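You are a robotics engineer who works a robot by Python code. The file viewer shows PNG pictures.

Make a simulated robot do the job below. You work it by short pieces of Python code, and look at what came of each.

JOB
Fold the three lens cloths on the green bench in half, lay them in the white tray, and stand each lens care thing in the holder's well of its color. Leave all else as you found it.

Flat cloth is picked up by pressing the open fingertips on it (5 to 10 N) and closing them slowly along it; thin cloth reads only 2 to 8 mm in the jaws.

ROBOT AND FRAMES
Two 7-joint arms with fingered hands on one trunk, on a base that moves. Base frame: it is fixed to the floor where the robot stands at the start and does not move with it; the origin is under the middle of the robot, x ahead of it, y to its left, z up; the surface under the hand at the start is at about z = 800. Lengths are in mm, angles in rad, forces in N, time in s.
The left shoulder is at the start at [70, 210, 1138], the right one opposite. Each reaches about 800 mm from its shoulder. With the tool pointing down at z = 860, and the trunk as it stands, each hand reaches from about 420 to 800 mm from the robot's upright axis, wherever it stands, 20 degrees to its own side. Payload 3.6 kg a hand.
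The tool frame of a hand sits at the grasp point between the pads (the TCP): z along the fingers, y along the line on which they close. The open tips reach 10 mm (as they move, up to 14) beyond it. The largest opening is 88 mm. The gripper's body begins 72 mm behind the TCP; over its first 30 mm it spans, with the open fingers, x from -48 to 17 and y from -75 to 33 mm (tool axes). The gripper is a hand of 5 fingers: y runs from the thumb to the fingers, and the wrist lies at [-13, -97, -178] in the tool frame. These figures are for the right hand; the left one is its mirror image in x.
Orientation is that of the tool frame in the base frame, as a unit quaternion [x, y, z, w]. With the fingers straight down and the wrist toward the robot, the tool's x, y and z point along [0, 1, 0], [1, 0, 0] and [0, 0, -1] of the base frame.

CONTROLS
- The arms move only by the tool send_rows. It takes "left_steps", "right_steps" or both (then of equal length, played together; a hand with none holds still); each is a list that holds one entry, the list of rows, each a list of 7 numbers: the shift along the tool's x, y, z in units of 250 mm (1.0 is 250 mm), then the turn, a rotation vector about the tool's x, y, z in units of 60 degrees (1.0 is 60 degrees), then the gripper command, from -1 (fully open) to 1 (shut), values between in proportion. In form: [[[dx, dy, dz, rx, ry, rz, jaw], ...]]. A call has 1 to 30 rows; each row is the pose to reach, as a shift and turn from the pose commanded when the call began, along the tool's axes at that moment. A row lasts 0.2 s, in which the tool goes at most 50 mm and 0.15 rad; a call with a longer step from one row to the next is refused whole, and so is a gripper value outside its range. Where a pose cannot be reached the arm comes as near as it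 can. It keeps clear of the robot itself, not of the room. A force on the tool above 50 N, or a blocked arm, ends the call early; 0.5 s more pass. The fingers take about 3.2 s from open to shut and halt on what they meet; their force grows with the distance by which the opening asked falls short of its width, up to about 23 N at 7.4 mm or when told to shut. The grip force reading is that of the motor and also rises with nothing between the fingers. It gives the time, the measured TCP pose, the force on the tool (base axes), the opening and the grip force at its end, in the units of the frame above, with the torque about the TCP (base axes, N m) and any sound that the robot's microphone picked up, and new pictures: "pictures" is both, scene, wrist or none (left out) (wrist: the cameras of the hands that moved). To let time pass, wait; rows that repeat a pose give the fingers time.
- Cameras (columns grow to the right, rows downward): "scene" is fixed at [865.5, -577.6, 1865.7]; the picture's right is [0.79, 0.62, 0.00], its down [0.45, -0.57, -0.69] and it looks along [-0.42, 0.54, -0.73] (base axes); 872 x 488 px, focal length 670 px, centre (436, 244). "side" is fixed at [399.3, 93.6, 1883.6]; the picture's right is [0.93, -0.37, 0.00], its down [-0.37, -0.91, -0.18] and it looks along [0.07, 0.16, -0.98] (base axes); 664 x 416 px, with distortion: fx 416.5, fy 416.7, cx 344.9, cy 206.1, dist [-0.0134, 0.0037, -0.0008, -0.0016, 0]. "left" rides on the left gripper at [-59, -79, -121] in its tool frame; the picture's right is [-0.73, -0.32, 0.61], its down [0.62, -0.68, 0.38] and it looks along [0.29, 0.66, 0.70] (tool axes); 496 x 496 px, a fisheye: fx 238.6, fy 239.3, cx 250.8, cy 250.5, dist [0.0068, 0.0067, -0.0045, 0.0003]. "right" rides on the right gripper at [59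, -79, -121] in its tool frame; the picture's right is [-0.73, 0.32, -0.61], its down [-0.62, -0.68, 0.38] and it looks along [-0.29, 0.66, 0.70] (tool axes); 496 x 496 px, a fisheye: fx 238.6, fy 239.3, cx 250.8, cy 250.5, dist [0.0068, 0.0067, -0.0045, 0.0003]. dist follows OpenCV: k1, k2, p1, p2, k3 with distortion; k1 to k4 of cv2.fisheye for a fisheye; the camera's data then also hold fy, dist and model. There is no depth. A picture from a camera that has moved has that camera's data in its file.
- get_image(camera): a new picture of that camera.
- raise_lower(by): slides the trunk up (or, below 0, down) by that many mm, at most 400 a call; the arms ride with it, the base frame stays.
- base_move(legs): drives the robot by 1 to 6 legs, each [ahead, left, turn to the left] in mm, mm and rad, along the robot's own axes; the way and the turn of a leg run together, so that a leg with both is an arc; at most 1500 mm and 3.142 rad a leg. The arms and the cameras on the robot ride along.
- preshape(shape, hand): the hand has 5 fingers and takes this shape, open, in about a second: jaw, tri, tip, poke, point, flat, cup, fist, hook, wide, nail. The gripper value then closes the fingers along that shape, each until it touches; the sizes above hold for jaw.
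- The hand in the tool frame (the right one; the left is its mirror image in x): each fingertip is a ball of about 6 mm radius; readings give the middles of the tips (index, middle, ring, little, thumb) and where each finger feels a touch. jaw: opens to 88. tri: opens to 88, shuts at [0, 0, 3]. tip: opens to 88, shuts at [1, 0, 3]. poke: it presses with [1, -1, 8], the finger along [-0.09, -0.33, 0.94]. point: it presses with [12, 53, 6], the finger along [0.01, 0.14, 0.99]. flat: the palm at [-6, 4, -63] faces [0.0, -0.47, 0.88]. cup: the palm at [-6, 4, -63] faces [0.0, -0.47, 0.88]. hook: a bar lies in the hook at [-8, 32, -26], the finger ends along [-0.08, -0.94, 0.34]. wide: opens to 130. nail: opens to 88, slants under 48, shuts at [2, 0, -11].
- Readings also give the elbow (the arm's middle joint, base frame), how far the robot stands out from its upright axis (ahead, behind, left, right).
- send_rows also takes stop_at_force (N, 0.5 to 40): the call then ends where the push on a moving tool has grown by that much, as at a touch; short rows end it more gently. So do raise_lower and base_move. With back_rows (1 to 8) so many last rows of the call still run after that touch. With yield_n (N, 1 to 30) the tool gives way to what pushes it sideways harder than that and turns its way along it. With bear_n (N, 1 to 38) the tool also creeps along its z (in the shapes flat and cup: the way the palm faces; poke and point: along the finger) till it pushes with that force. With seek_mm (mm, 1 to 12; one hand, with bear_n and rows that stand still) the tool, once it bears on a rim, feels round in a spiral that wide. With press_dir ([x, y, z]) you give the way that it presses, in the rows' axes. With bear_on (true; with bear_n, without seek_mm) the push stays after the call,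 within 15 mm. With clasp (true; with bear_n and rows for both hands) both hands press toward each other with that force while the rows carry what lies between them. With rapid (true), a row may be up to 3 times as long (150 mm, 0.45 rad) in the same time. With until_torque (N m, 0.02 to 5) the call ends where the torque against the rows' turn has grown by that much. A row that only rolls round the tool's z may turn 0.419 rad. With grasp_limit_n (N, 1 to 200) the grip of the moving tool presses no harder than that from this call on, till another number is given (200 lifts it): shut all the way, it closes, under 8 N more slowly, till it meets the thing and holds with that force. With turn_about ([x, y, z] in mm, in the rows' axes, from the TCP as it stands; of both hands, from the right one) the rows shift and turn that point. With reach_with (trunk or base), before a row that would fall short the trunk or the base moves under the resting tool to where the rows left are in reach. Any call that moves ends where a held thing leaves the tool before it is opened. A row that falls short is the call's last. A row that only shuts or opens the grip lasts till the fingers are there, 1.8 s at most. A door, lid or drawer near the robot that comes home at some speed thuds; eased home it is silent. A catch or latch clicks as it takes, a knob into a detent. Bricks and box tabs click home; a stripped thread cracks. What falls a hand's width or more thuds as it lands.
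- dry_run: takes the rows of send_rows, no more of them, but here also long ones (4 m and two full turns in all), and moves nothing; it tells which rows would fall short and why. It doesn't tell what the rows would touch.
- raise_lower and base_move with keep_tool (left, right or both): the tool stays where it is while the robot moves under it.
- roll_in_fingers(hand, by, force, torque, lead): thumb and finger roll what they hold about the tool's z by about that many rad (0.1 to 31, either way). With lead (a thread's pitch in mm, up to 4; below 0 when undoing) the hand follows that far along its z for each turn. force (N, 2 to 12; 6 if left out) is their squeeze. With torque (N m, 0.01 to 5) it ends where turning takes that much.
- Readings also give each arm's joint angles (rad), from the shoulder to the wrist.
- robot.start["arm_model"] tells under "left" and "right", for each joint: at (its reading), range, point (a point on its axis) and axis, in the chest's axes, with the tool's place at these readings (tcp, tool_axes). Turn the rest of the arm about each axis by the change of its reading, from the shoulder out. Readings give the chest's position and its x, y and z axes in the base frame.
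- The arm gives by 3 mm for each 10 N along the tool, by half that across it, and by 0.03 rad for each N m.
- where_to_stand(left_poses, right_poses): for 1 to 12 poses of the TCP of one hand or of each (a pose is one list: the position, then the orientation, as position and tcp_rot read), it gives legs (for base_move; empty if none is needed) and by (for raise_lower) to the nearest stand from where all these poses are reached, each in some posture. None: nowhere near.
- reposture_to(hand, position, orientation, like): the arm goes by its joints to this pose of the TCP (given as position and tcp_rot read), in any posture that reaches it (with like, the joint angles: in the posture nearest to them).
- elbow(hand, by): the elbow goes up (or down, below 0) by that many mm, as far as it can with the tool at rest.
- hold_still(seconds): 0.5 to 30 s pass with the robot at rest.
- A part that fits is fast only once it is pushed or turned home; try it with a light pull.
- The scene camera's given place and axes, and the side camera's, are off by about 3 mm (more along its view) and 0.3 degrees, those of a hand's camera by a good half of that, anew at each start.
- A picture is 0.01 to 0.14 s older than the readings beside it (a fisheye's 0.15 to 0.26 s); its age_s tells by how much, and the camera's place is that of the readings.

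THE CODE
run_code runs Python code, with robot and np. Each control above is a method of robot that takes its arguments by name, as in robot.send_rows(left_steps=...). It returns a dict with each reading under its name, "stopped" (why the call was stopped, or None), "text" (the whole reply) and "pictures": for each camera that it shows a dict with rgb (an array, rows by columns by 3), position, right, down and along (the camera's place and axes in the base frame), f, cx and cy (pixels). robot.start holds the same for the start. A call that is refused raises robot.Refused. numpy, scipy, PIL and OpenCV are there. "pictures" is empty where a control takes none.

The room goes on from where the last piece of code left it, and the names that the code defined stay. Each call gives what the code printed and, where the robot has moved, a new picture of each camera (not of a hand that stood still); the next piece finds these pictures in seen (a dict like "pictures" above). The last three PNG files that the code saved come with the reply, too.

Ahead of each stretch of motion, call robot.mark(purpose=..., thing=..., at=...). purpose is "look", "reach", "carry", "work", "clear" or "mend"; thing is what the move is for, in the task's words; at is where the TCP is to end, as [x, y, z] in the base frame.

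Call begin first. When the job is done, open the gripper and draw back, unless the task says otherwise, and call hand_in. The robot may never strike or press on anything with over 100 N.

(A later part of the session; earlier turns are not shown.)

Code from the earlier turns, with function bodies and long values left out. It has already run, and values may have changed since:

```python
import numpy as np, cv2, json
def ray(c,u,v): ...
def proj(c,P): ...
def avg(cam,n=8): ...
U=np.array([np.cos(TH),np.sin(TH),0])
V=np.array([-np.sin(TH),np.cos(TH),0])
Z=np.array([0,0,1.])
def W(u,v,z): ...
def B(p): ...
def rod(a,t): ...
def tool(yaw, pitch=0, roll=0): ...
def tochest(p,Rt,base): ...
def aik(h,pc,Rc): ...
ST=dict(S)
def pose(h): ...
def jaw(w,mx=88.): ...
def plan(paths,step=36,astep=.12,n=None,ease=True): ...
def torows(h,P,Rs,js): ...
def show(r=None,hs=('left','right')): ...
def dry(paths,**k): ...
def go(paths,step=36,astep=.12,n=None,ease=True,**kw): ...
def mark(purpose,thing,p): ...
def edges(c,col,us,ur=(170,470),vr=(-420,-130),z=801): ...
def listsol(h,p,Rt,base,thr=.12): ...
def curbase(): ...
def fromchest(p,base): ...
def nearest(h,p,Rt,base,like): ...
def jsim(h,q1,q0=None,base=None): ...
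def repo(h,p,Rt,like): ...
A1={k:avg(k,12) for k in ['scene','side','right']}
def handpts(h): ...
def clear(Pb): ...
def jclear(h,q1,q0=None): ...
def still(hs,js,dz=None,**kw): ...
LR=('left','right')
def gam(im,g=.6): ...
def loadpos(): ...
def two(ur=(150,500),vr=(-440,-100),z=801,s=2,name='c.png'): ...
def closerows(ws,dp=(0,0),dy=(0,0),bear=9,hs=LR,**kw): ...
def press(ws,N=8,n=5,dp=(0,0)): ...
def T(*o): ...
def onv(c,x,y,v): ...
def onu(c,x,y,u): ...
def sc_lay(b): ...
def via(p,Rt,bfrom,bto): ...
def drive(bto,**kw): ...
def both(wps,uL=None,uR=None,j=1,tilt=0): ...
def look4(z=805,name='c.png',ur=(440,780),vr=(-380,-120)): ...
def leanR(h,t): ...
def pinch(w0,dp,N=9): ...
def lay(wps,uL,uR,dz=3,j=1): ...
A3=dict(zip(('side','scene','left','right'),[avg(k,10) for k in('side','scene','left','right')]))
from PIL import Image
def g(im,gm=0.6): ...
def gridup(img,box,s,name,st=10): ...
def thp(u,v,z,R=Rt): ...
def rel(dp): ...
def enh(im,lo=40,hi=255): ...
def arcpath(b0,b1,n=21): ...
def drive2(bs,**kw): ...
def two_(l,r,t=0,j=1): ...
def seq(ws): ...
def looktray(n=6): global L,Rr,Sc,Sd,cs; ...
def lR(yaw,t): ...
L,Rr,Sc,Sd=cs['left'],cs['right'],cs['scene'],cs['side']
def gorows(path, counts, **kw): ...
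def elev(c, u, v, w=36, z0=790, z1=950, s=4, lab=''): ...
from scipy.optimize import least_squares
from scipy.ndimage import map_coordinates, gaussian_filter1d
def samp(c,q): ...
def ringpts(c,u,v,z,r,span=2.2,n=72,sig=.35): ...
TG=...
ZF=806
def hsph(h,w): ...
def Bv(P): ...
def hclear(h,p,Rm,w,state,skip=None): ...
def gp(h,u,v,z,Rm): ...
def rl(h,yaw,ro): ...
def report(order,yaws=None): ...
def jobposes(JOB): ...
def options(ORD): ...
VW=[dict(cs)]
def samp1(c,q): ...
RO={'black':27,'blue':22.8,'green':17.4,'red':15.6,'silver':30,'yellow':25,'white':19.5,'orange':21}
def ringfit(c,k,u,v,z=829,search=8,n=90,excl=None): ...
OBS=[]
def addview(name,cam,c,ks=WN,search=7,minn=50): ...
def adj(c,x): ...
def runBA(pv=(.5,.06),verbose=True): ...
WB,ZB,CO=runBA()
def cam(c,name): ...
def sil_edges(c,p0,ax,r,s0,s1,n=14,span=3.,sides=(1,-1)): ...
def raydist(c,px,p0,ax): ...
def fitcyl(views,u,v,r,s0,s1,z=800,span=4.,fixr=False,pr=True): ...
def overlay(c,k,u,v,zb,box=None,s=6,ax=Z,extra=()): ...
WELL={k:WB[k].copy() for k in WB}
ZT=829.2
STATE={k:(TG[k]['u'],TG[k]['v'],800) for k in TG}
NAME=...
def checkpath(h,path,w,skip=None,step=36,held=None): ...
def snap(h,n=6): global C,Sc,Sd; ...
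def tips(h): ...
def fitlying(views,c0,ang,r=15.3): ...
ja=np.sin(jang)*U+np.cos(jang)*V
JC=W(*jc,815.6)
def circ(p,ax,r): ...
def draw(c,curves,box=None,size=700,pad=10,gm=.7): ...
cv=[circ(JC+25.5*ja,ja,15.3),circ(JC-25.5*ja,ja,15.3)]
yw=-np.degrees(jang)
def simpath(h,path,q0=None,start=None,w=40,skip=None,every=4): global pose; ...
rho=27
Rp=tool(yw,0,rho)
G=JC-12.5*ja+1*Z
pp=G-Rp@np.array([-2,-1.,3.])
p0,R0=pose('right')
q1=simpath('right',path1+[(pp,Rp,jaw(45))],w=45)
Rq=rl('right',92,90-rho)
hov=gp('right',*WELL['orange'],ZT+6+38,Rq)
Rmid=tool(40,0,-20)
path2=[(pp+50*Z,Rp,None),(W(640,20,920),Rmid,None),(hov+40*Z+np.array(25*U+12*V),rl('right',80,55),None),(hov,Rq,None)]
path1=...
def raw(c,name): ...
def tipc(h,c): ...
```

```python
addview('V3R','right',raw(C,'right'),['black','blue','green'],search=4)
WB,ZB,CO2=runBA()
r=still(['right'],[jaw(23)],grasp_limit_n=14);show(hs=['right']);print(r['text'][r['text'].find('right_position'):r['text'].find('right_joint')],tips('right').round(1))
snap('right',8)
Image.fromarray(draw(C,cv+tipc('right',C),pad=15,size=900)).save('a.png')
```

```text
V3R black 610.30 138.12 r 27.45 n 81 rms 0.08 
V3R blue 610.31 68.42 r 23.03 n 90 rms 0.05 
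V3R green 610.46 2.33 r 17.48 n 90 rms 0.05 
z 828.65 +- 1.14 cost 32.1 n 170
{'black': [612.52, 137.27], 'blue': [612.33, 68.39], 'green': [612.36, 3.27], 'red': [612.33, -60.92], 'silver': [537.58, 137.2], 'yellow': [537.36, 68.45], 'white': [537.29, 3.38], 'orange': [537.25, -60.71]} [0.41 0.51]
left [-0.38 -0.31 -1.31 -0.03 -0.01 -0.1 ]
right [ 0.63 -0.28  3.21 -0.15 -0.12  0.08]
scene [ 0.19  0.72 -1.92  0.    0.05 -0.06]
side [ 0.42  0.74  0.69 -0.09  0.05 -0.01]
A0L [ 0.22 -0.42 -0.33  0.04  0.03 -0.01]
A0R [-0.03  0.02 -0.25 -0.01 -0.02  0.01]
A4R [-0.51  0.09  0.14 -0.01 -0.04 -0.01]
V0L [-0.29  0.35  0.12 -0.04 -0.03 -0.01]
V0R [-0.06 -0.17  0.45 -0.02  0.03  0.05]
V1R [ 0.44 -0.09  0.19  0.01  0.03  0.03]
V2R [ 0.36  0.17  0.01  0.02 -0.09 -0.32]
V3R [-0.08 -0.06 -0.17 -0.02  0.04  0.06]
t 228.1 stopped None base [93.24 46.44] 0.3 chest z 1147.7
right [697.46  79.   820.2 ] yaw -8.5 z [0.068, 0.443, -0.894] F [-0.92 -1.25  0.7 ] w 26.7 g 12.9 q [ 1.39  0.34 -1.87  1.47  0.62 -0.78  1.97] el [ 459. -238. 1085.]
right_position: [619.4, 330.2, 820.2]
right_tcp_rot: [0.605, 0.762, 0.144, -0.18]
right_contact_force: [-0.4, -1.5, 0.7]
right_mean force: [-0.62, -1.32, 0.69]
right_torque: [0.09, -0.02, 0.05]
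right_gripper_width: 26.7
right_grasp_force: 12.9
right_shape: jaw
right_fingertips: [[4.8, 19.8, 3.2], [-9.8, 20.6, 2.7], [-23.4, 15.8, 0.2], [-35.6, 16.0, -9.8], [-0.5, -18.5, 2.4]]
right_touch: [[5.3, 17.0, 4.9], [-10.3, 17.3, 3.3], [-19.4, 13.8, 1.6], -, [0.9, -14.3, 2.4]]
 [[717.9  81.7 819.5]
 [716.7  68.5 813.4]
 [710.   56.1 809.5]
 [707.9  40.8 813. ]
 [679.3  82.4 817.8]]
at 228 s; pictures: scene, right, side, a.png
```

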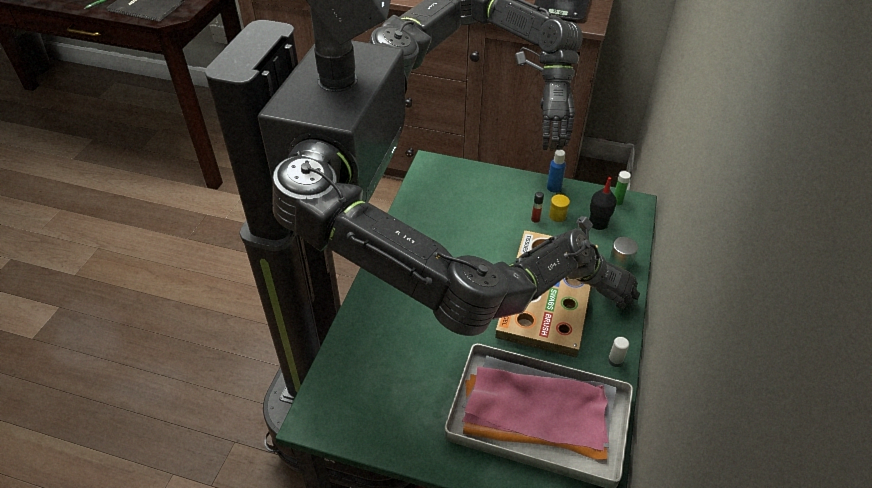

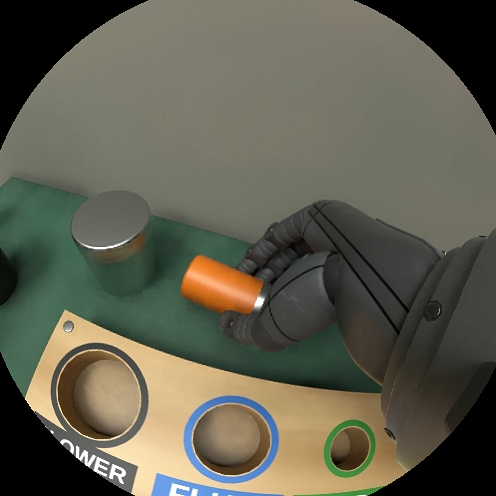

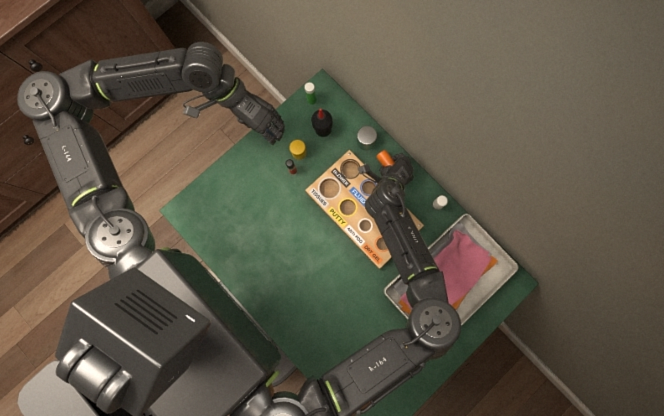

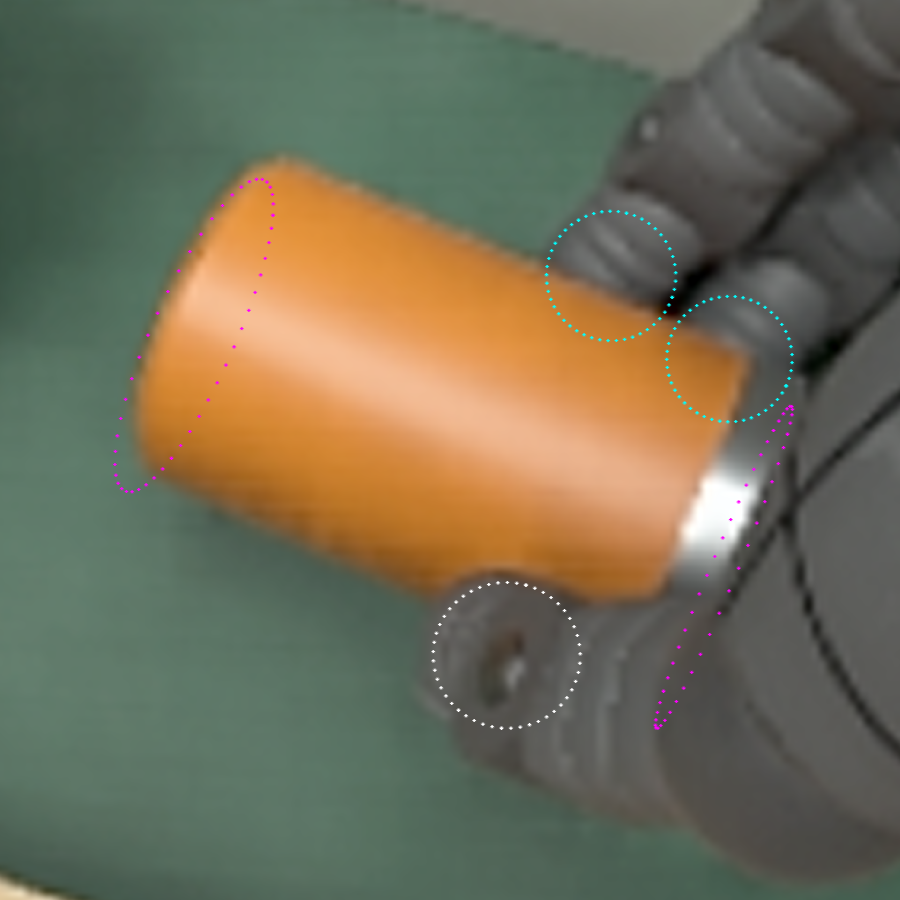

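```python
CO=CO2;WELL={k:WB[k].copy() for k in WB};ZT=ZB
snap('right',8)
def arc_edges(c,p0,ax,r,n=15,span=2.5,frac=.8):
    "outer arc of the base rim (ax points from base to top)"
    d=c['position']-p0;da=d@ax;d=d-da*ax;d/=np.linalg.norm(d);e=np.cross(ax,d)
    if da<0:d=-d
    a=np.linspace(-1,1,n)*np.pi/2*frac;Pm=p0+r*(np.cos(a)[:,None]*d+np.sin(a)[:,None]*e);Tn=-np.sin(a)[:,None]*d+np.cos(a)[:,None]*e
    vd=Pm-c['position'];N=np.cross(Tn,vd);N/=np.linalg.norm(N,axis=1)[:,None];N*=np.sign(-(N@ax))[:,None]
    rr=np.arange(-span-1.2,span+1.21,.1);q=proj(c,Pm[:,None]+rr[None,:,None]*N[:,None]);I=np.sqrt(samp1(c,q).clip(0))
    G=np.linalg.norm(gaussian_filter1d(I,4,axis=1,order=1),axis=2)[:,12:-12];k=G.argmax(1)
    return [q[i,k[i]+12] for i in range(n) if 0<k[i]<G.shape[1]-1]
def fitpose(c,p0,ax,r,rng,prior,ch=.5,free_r=False,arc=True,span0=3.5,pr=True):
    "rng: {side:(s0,s1)}; prior(p,ax)->residuals"
    p,a,rf=p0.copy(),ax.copy(),r
    for it in range(4):
        sp=span0 if it==0 else 1.8;S=[]
        for sg,(s0,s1) in rng.items(): S+=[ray(c,*e[1]) for e in sil_edges(c,p,a,rf,s0,s1,n=16,span=sp,sides=(sg,))]
        S=np.array(S);A=np.array([ray(c,*q) for q in arc_edges(c,p+ch*a,a,rf-ch,span=sp)]) if arc else np.zeros((0,3))
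        e1=np.cross(a,[.3,.5,.81]);e1/=np.linalg.norm(e1);e2=np.cross(a,e1);O_=c['position']
        def un(x):
            aa=a+x[3]*e1+x[4]*e2;return p+x[:3],aa/np.linalg.norm(aa),rf+x[5]
        def res(x):
            pp_,aa,rr=un(x);N=np.cross(S,aa);N/=np.linalg.norm(N,axis=1)[:,None];o=[(np.abs(N@(O_-pp_))-rr)/.15]
            if len(A):
                Cc=circ2(pp_+ch*aa,aa,rr-ch,O_)-O_;Dn=np.linalg.norm(Cc,axis=1);dd=np.cross(A[:,None,:],Cc[None]);dd=np.linalg.norm(dd,axis=2);j=dd.argmin(1).clip(1,len(Cc)-2)
                Tn=Cc[j+1]-Cc[j-1];N=np.cross(Tn,Cc[j]);N/=np.linalg.norm(N,axis=1)[:,None];o.append((N*A).sum(1)*Dn[j]/.25)
            return np.concatenate(o+[np.array(prior(pp_,aa))*3,[(rr-r)/(1. if free_r else .02)]])
        f=least_squares(res,np.zeros(6),loss='soft_l1' if it==0 else 'cauchy',f_scale=2.,x_scale=[1,1,1,.02,.02,1]);p,a,rf=un(f.x)
    n=len(S)+len(A)
    if pr:print('  base',B(p).round(2),'axis',np.round([a@U,a@V,a[2]],3).tolist(),'d %.2f'%(2*rf),'inl %d/%d'%((np.abs(f.fun[:n])<2.5).sum(),n))
    return p,a,rf
def circ2(p0,ax,r,O_):
    d=O_-p0;da=d@ax;d=d-da*ax;d/=np.linalg.norm(d);e=np.cross(ax,d)
    if da<0:d=-d
    a=np.linspace(-1,1,91)*np.pi/2;return p0+r*(np.cos(a)[:,None]*d+np.sin(a)[:,None]*e)
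pb,ab,rb=fitpose(C,JC+25.5*ja+2*U,-ja,15.3,{1:(3,24),-1:(3,24)},lambda p,a:[(p[2]-815.7)/.3,a[2]/.01],free_r=True)
cvs=lambda p,a,r,L:[circ(p,a,r),circ(p+L*a,a,r)]
Image.fromarray(draw(C,cvs(pb,ab,rb,51),pad=15,size=900)).save('a.png')
p,Rm=pose('right');HP=Rm.T@(pb-p);HA=Rm.T@ab;print(HP,HA);Cgrasp=C
```

```text
base [704.47 115.66 815.7 ] axis [-0.142, -0.99, 0.001] d 30.97 inl 47/47
[31.31  1.49 20.75] [-0.89  0.01 -0.45]
at 228 s; pictures: a.png
```

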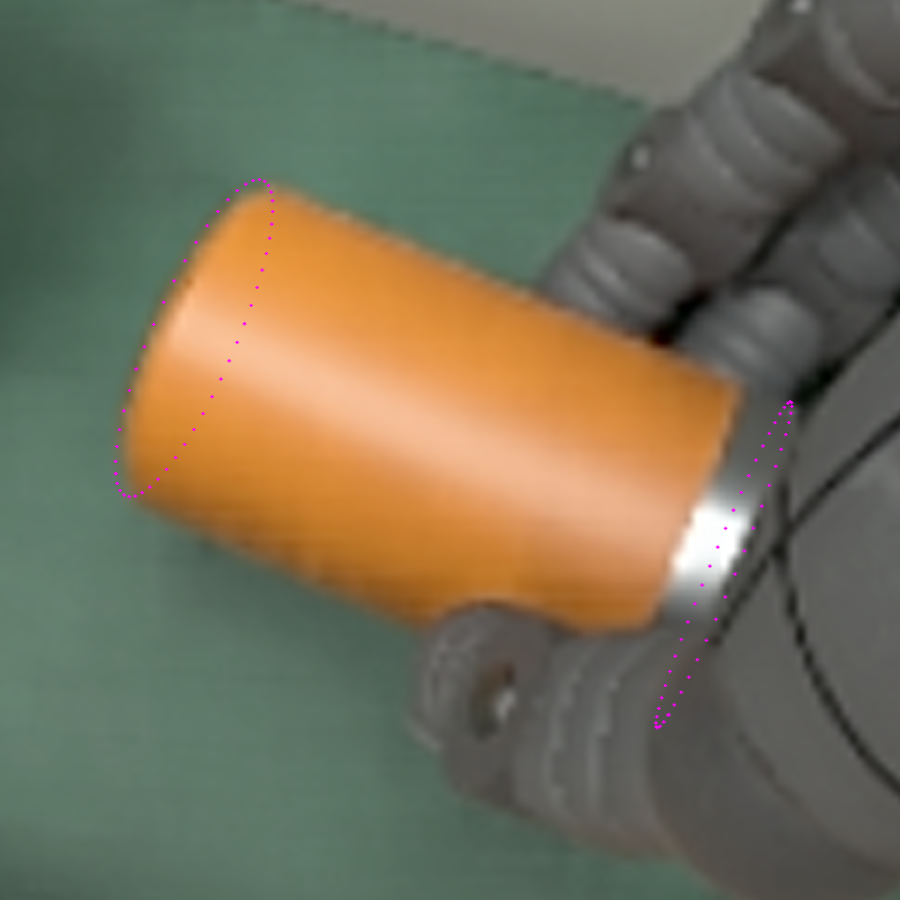

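```python
def upright(Rn,HA):
    "smallest change of Rn that makes the held axis vertical"
    a=Rn@HA;v=np.cross(a,Z);s=np.linalg.norm(v);return rod(v/s,np.arctan2(s,a@Z))@Rn if s>1e-9 else Rn
def holdpose(u,v,z,Rn):
    Rq=upright(Rn,HA);return W(u,v,z)-Rq@HP,Rq
hov,Rq=holdpose(*WELL['orange'],ZT+14,rl('right',100,63))
p0,R0=pose('right')
path2=[(p0+45*Z-2*U,R0,None),(W(635,10,915),tool(45,0,-20),None),(hov+32*Z+np.array(20*U+8*V),rl('right',90,56),None),(hov,Rq,None)]
simpath('right',path2+[(hov-28*Z,Rq,None)],w=27,every=8)
d=dry({'right':path2+[(hov-28*Z,Rq,None)]})
```

```text
0 [697.  79. 834.] [ 1.39  0.35 -1.83  1.49  0.65 -0.8   1.92] m 0.61 dq 0.05 el [ 459. -240. 1087.] 18 bench
8 [689.  74. 885.] [ 1.51  0.39 -1.82  1.59  0.78 -0.88  1.62] m 0.54 dq 0.05 el [ 461. -249. 1123.] 28 wall
16 [670.  50. 905.] [ 1.58  0.44 -1.82  1.7   0.84 -0.93  1.24] m 0.48 dq 0.05 el [ 457. -266. 1144.] 40 wall
24 [645.  21. 914.] [ 1.64  0.51 -1.85  1.84  0.85 -0.99  0.89] m 0.43 dq 0.04 el [ 449. -286. 1158.] 67 wall
32 [619.  -6. 915.] [ 1.65  0.64 -1.92  2.06  0.63 -0.96  0.7 ] m 0.46 dq 0.05 el [ 431. -321. 1160.] 75 holder
40 [586. -34. 914.] [ 1.67  0.83 -2.07  2.27  0.24 -0.82  0.59] m 0.24 dq 0.05 el [ 395. -369. 1157.] 73 holder
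48 [550. -57. 910.] [ 1.71  1.01 -2.28  2.38 -0.25 -0.61  0.53] m 0.13 dq 0.09 el [ 350. -410. 1154.] 69 holder
54 [533. -63. 852.] [ 1.48  1.05 -2.3   2.25 -0.88 -0.52  0.81] m 0.26 dq 0.06 el [ 338. -416. 1112.] 10 holder
min clear 10.1 ('holder', array([533., -63., 852.])) min margin 0.13
rows 25 every row is in reach
right fingertips at the last pose, as now bent (base frame): [[509.0, 154.0, 845.0], [515.0, 158.0, 859.0], [520.0, 155.0, 872.0], [517.0, 154.0, 888.0], [530.0, 123.0, 850.0]]
at 228 s; pictures: scene, side
```

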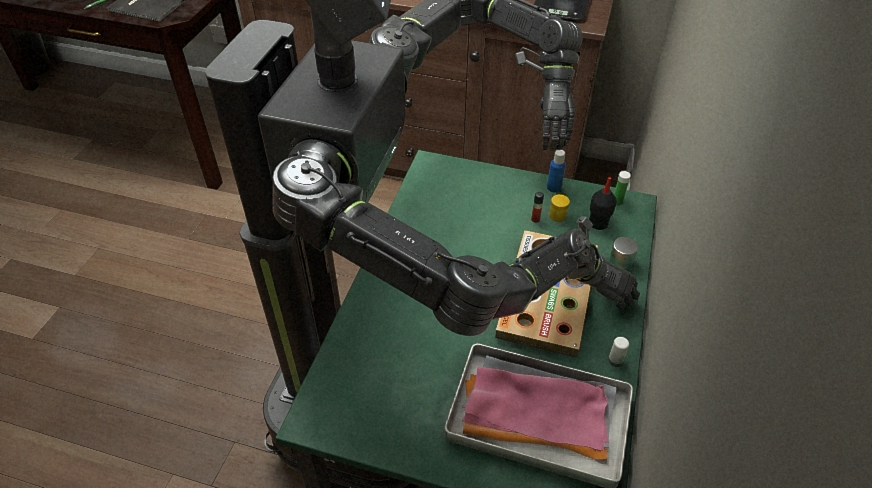

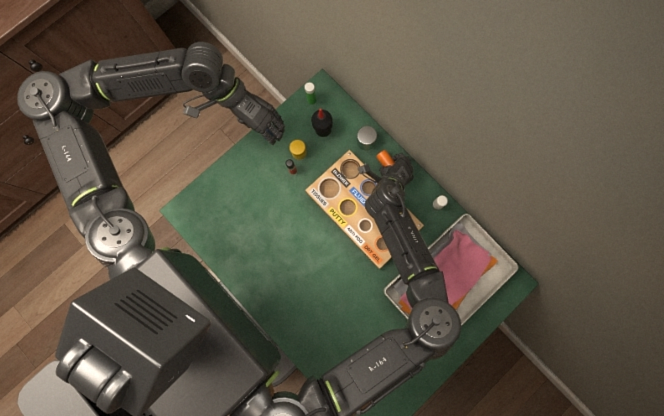

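```python
mark('carry',NAME['orange'],hov-30*Z)
r=go({'right':path2},step=20,astep=.11);show(hs=['right']);print(B(hov),r.get('right_touch'))
snap('right',8);CL=cam(avg('left',8),'left')
def held(h):
    p,Rm=pose(h);return p+Rm@HP,Rm@HA
def wellc(k,ri): return [circ(W(*WELL[k],ZT),Z,ri),circ(W(*WELL[k],ZT),Z,RO[k])]
pb,ab=held('right');print(B(pb),ab)
cu=cvs(pb,ab,15.5,51)+wellc('orange',16.5)
Image.fromarray(np.hstack([draw(C,cu,size=800),draw(CL,cu,size=800)])).save('a.png')
Image.fromarray(np.hstack([draw(Sc,cu,size=800),draw(Sd,cu,size=800)])).save('b.png')
```

```text
t 234.1 stopped None base [93.24 46.44] 0.3 chest z 1148.1
right [532.82 -63.83 878.9 ] yaw 100.1 z [0.88, 0.162, -0.446] F [0.65 0.82 0.2 ] w 26.1 g 10.0 q [ 1.38  1.15 -2.1   2.32 -0.67 -0.42  0.56] el [ 312. -432. 1106.]
[533.16 -63.17 879.94] [[5.9, 16.0, 3.3], [-9.1, 16.2, 3.1], None, None, [0.4, -15.2, 3.1]]
[537.01 -61.18 841.63] [-0.   -0.01  1.  ]
at 234 s; pictures: scene, right, side, a.png, b.png
```

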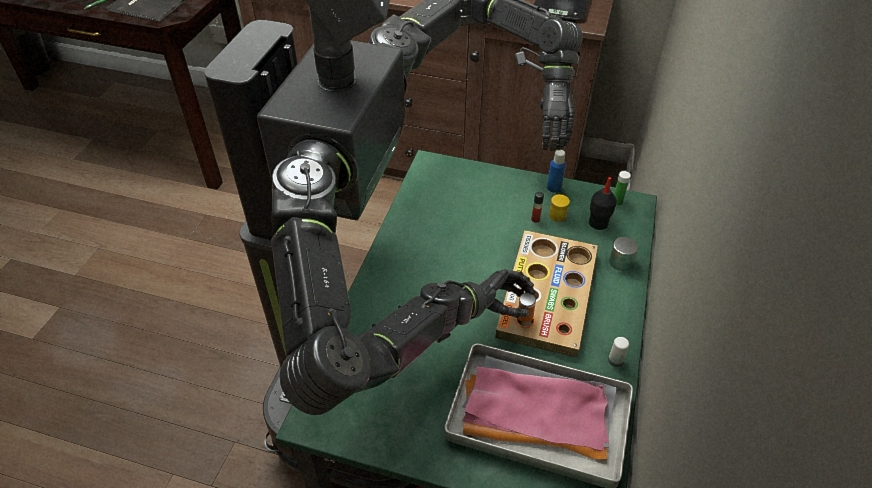

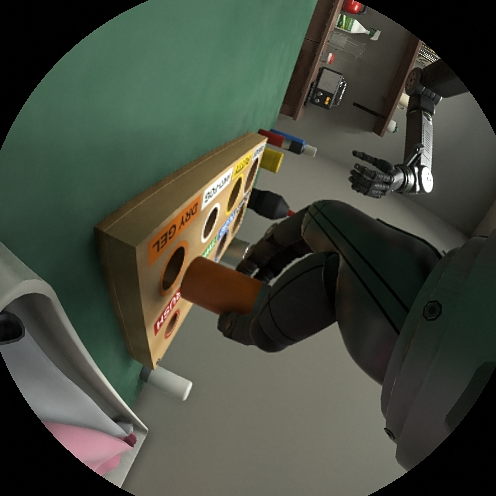

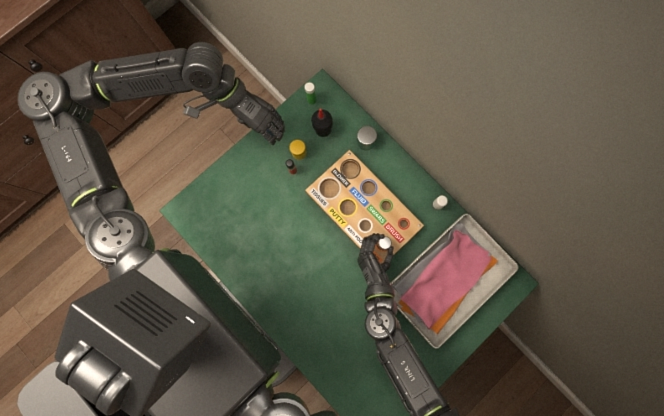

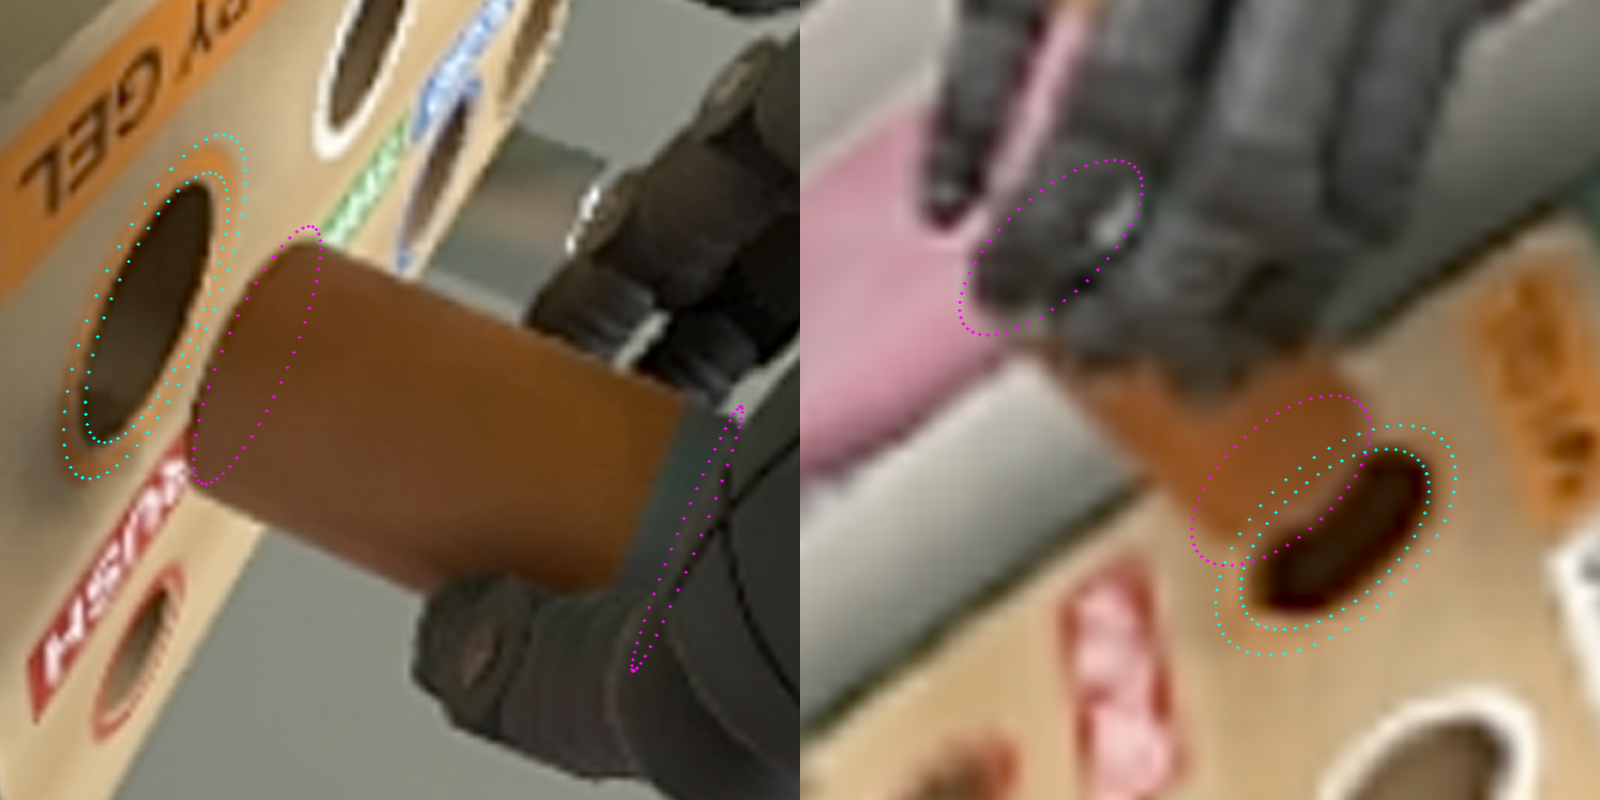

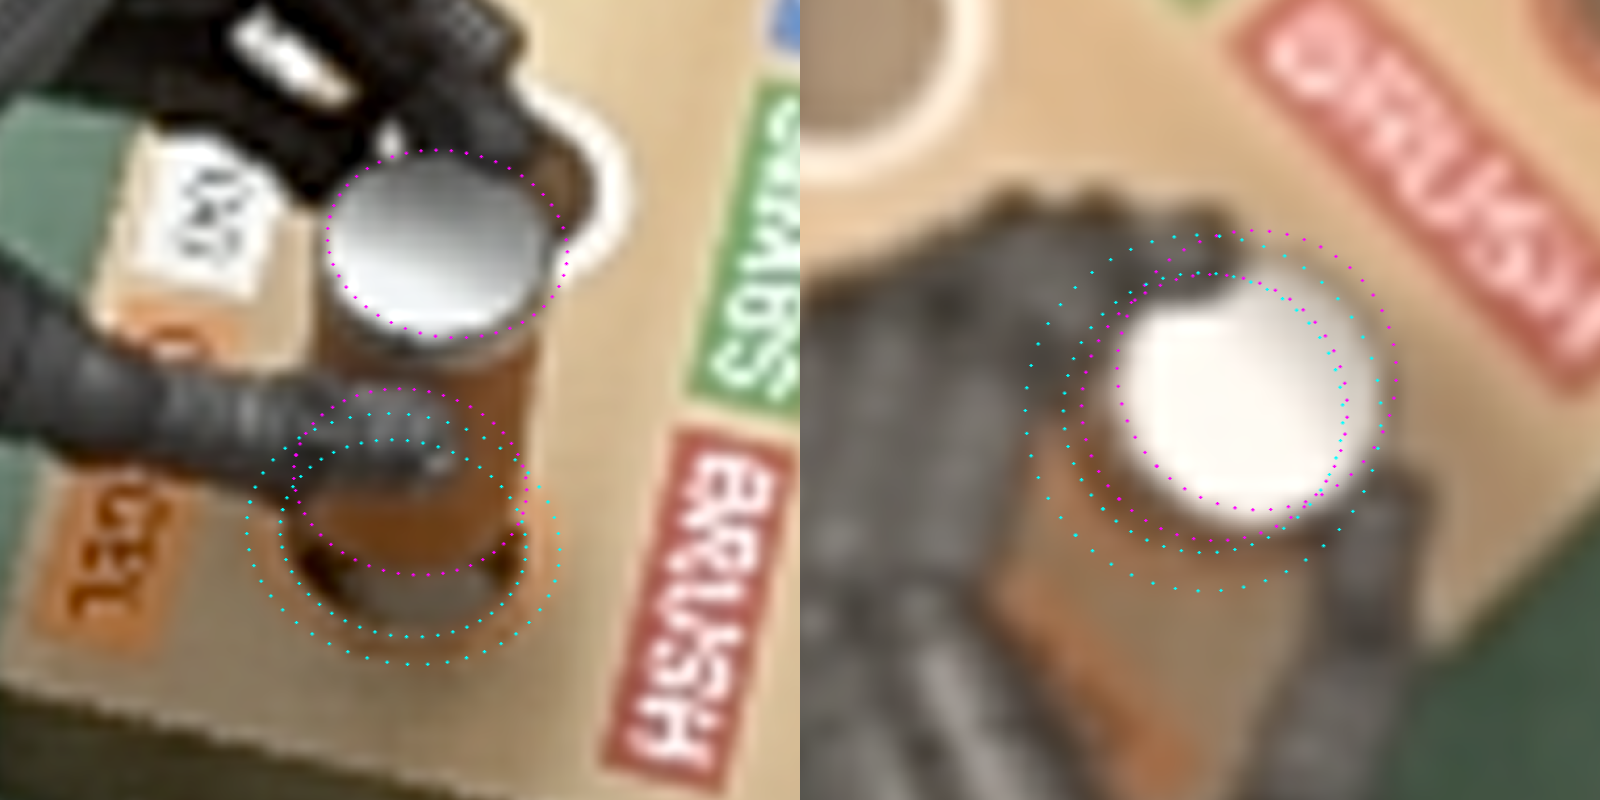

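```python
def ring3(c,k,ri,z0=None,n=60,excl=None,which='in',pr=True):
    "fit (u,v,z) of a well from its inner or outer ring edge; returns edge pixels too"
    u,v=WELL[k];z=ZT if z0 is None else z0;r=ri if which=='in' else RO[k];a=np.arange(n)*2*np.pi/n;D=np.cos(a)[:,None]*U+np.sin(a)[:,None]*V
    for it in range(4):
        Pm=W(u,v,z)+r*D;q0=proj(c,Pm);tq=np.roll(q0,-1,0)-np.roll(q0,1,0);nq=np.c_[tq[:,1],-tq[:,0]];nq/=np.linalg.norm(nq,axis=1)[:,None]
        nq*=np.sign(((q0-q0.mean(0))*nq).sum(1))[:,None]
        ss=np.arange(-4,4.01,.1)*(1 if it==0 else .7);q=q0[:,None]+ss[None,:,None]*nq[:,None];I=np.sqrt(samp1(c,q).clip(0))
        G=gaussian_filter1d(I[...,0] if which=='in' else I[...,2],4,axis=1,order=1)[:,10:-10]
        if which!='in':G=np.abs(G)
        kk=G.argmax(1);ok=(kk>0)&(kk<G.shape[1]-1)&(G.max(1)>.4*np.percentile(G.max(1),75))
        if excl is not None:ok&=~excl(q0)
        E=q[np.arange(n),kk+10]
        f=least_squares(lambda x:np.r_[(((proj(c,W(*x[:3])+x[3]*D)-E)*nq).sum(1))[ok]/.2,(x[:2]-WELL[k])/1.5,(x[2]-ZT)/1.5,(x[3]-(ri if which=='in' else RO[k]))/.5],[u,v,z,r],loss='cauchy',f_scale=2);u,v,z,r=f.x
    if pr:print('  ring %.2f %.2f %.2f r %.2f'%(u,v,z,r),int((np.abs(f.fun[:-4])<2).sum()),'/',int(ok.sum()))
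    return W(u,v,z),r
def lateral(c,pj,pw):
    d=pw-c['position'];d[2]=0;d/=np.linalg.norm(d);e=np.array([-d[1],d[0],0]);return np.array([e@U,e@V]),(pj-pw)@e
pb0,ab0=held('right')
pri=lambda p,a:[*((p-pb0)/1.5),*((a-ab0)/.03)]
eqs=[]
for nm,c,rng in [('hand',C,{1:(3,24),-1:(3,24)}),('left',CL,{1:(3,18),-1:(3,18)}),('scene',Sc,{1:(3,14),-1:(3,42)})]:
    print(nm);pj,aj,_=fitpose(c,pb0,ab0,15.5,rng,pri,ch=.7,arc=nm=='hand',span0=2.5);pw,rw=ring3(c,'orange',16.3);e,o=lateral(c,pj,pw);print('  lateral',e.round(2),round(o,2));eqs.append((e,o))
    if nm=='hand':imh=draw(c,cvs(pj,aj,15.5,51)+[circ(pw,Z,rw)],size=800);pjh,ajh,pwh=pj,aj,pw
    if nm=='left':iml=draw(c,cvs(pj,aj,15.5,51)+[circ(pw,Z,rw)],size=800)
Image.fromarray(np.hstack([imh,iml])).save('a.png')
print('offset jar-well',np.linalg.lstsq(np.array([e for e,o in eqs])*np.array([3,1,1])[:,None],np.array([o for e,o in eqs])*[3,1,1],rcond=None)[0],'hand only',B(pjh-pwh))
```

```text
hand
  base [538.67 -61.41 839.79] axis [-0.008, -0.009, 1.0] d 30.98 inl 47/47
  ring 538.10 -61.54 827.67 r 15.69 47 / 57
  lateral [-0.64  0.77] -0.26
left
  base [535.61 -61.05 841.7 ] axis [0.131, -0.053, 0.99] d 31.00 inl 7/14
  ring 535.77 -61.03 828.43 r 14.64 41 / 60
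  lateral [0.96 0.26] -0.16
scene
  base [535.5  -60.66 841.65] axis [0.038, -0.015, 0.999] d 30.98 inl 15/30
  ring 537.58 -60.74 828.54 r 15.71 33 / 41
  lateral [-1.   -0.07] 2.07
offset jar-well [-0.9  -1.05] hand only [ 0.57  0.13 12.12]
at 234 s; pictures: a.png
```

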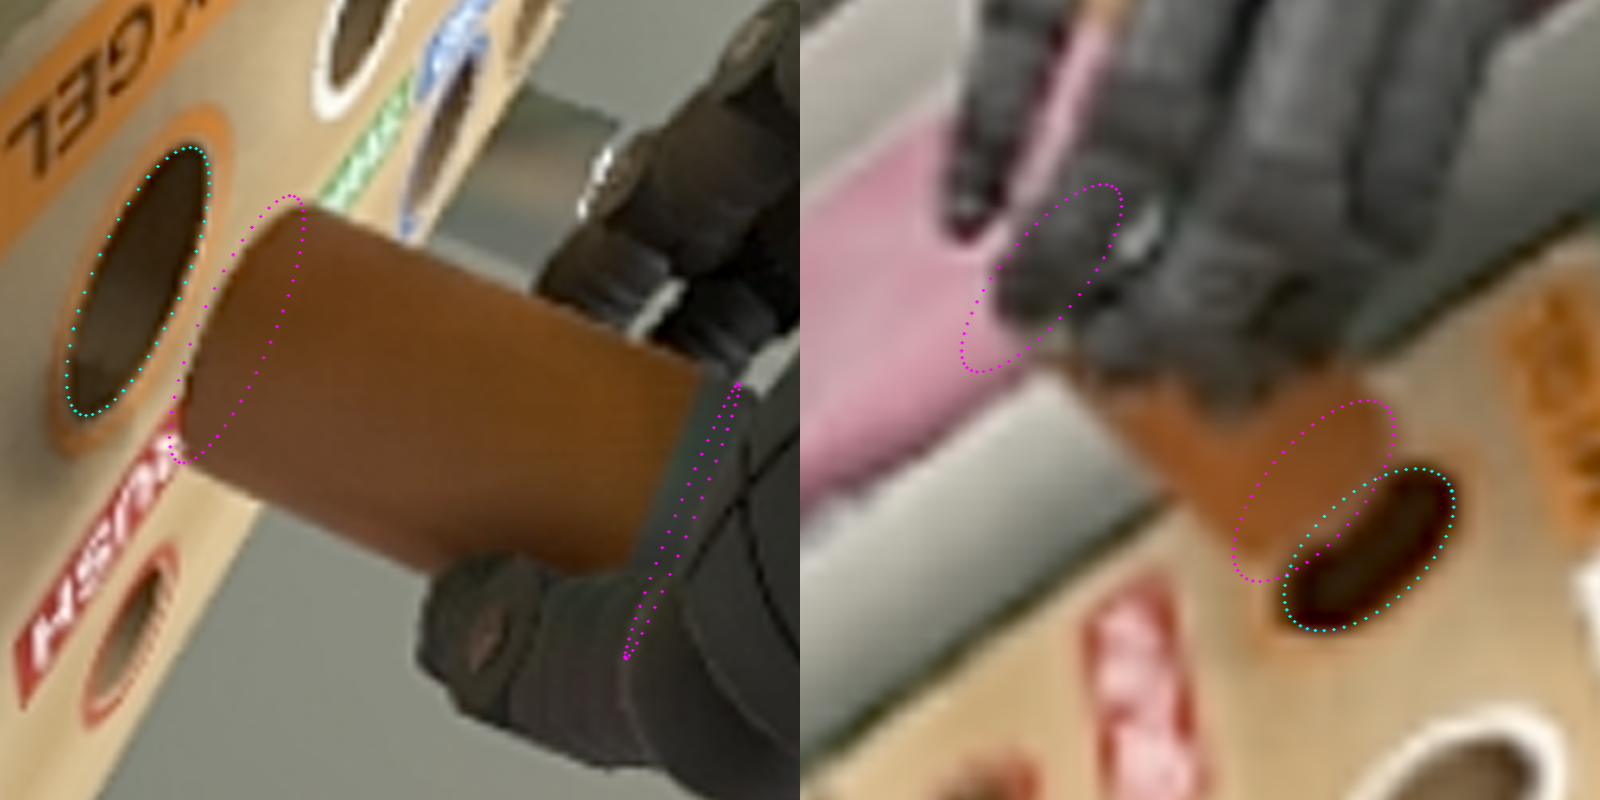

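```python
p0,R0=pose('right')
r=go({'right':[(p0+.3*U+.5*V-32*Z,R0,None)]},n=9,ease=False,stop_at_force=4);show(hs=['right']);print(r.get('right_touch'),[k for k in r if 'sound' in k])
snap('right',6);pb,ab=held('right');print(B(pb))
cu=cvs(pb,ab,15.5,51)+wellc('orange',16.2)
Image.fromarray(np.hstack([draw(C,cu,size=800),draw(Sc,cu,size=800)])).save('a.png')
```

```text
t 236.5 stopped None base [93.24 46.44] 0.3 chest z 1148.1
right [533.32 -63.38 847.2 ] yaw 100.1 z [0.881, 0.16, -0.445] F [ 1.29  2.18 -0.3 ] w 25.1 g 5.3 q [ 1.24  1.11 -2.04  2.24 -0.81 -0.43  0.65] el [ 314. -427. 1084.]
[[4.9, 15.3, 4.5], [-10.3, 15.9, 2.8], None, None, [0.2, -15.7, 3.3]] []
[537.61 -60.81 809.94]
at 236 s; pictures: scene, right, side, a.png
```

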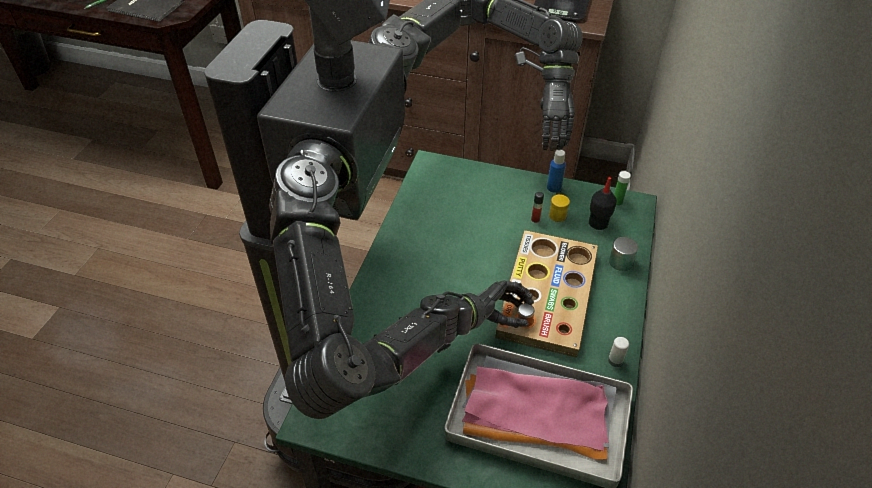

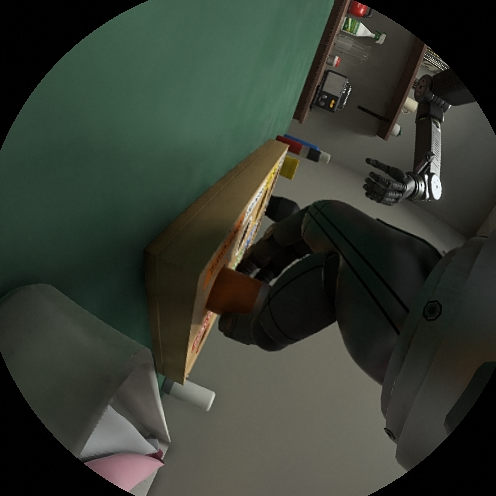

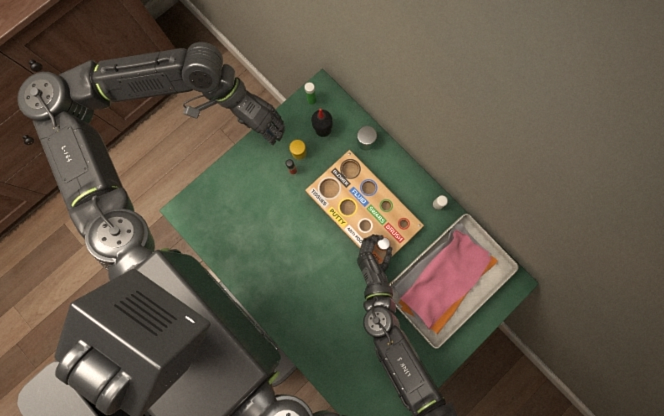

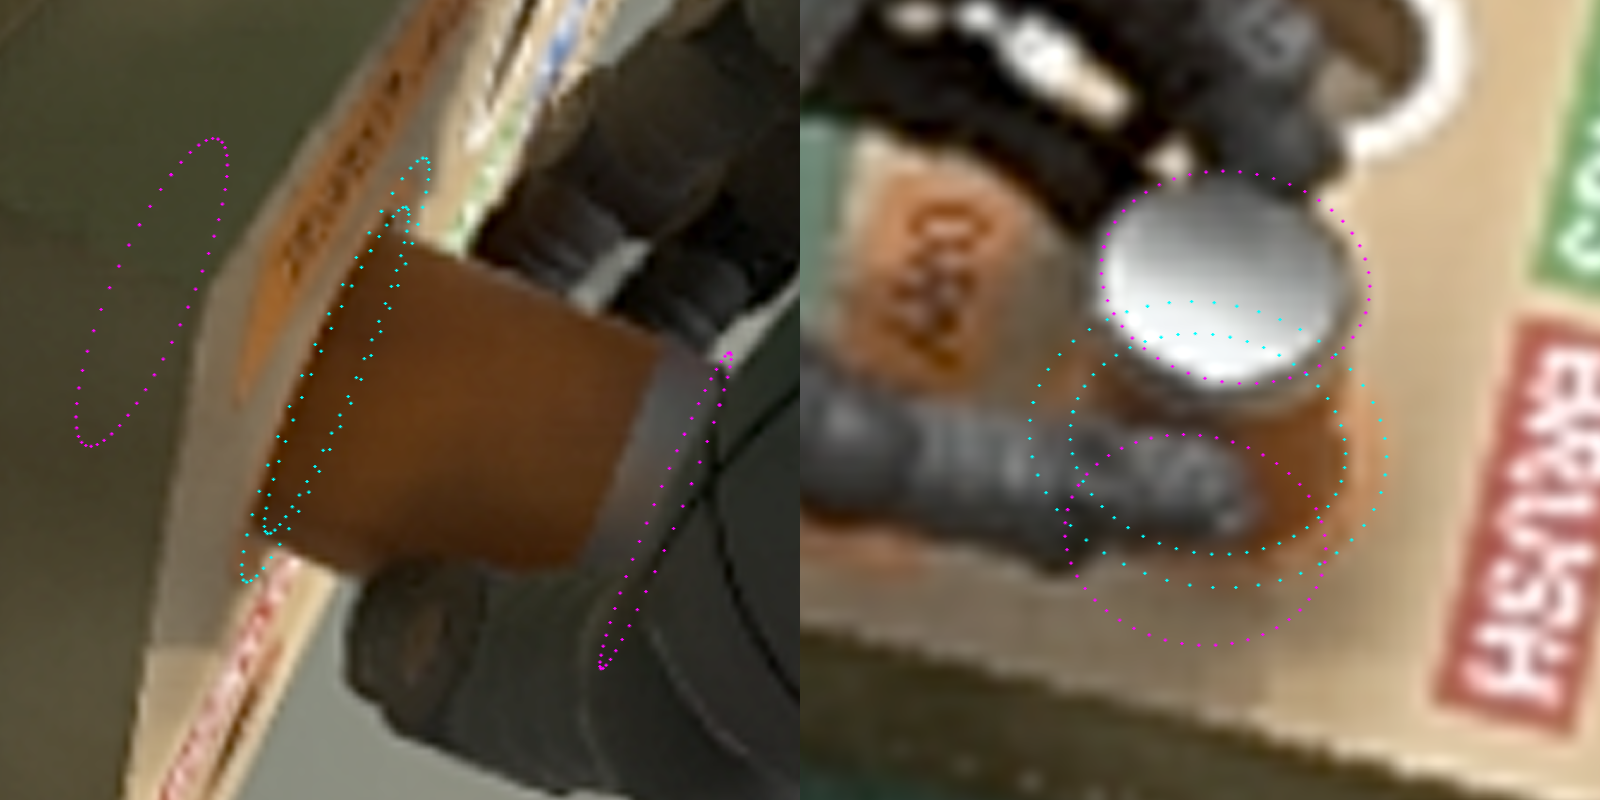

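```python
STATE['orange']=(*WELL['orange'],ZF)
V1R=cam(raw(VW[1]['right'],'right'),'right') if False else None
rawR={o[0]:o[2] for o in OBS if o[1] in LR}
VV={n:cam(c,'right' if n.endswith('R') else 'left') for n,c in rawR.items()};VV['sc']=cam(A1['scene'],'scene');VV['sd']=cam(A1['side'],'side');VV['A3L']=cam(A3['left'],'left')
k='white';t=TG[k];t['u'],t['v'],t['rfit']=fitcyl([VV[n] for n in ['V1R','V0R','A0R','A0L']],t['u'],t['v'],14,14,50)
t=TG['silver'];t['u'],t['v'],t['rfit']=fitcyl([VV[n] for n in ['V1R','V2R','V3R','A0L']],t['u'],t['v'],24.5,6,42)
for k in('white','silver'):STATE[k]=(TG[k]['u'],TG[k]['v'],800)
def gp(h,u,v,z,Rm): return W(u,v,z)-Rm@np.array([2. if h=='left' else -2.,-.5,3.])
k='white';t=TG[k];t['zg']=46;RG_=rl('right',100,22);pg=gp('right',t['u'],t['v'],800+t['zg'],RG_)
p0,R0=pose('right')
mark('clear',NAME['orange'],p0+40*Z)
r=still(['right'],[jaw(44)])
r=go({'right':[(p0+40*Z-6*U,R0,jaw(44))]},n=4,ease=False)
path=[(W(600,-80,920),rl('right',100,42),jaw(44)),(pg+np.array(55*Z-25*U),rl('right',100,25),jaw(44)),(pg+34*Z,RG_,jaw(44))]
simpath('right',path+[(pg,RG_,jaw(44))],w=44,skip='white',every=5);d=dry({'right':path})
snap('right',4)
Image.fromarray(np.hstack([draw(C,cvs(W(*WELL['orange'],805),Z,15.5,51),size=800),draw(Sc,cvs(W(*WELL['orange'],805),Z,15.5,51),size=800)])).save('a.png')
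```

```text
u 718.17 v -87.24 d 27.92 inl 105 / 112
  u 700.77 v 168.10 d 48.79 inl 54 / 104
0 [536. -66. 894.] [ 1.56  1.14 -2.21  2.34 -0.52 -0.4   0.55] m 0.18 dq 0.14 el [ 318. -430. 1129.] 26 orange
5 [583. -78. 918.] [ 2.07  0.91 -2.54  2.16 -0.39 -0.14  0.94] m 0.02 dq 0.30 el [ 356. -394. 1223.] 55 orange
10 [640. -84. 916.] [ 2.2   0.5  -2.81  1.83  0.97  0.33  0.01] m -0.25 dq 0.15 el [ 403. -302. 1288.] 75 holder
15 [697. -87. 900.] [ 2.04  0.36 -2.78  1.4   0.48  0.59  0.68] m -0.22 dq 0.09 el [ 438. -260. 1254.] 38 wall
20 [715. -87. 848.] [ 1.74  0.48 -2.41  1.18 -0.11  0.63  1.04] m 0.16 dq 0.13 el [ 448. -284. 1173.] 19 wall
min clear 18.6 ('wall', array([715., -87., 873.])) min margin -0.29
rows 9 every row is in reach
right fingertips at the last pose, as now bent (base frame): [[680.0, 205.0, 877.0], [691.0, 212.0, 882.0], [701.0, 219.0, 891.0], [706.0, 225.0, 905.0], [713.0, 159.0, 879.0]]
at 239 s; pictures: scene, right, side, a.png
```

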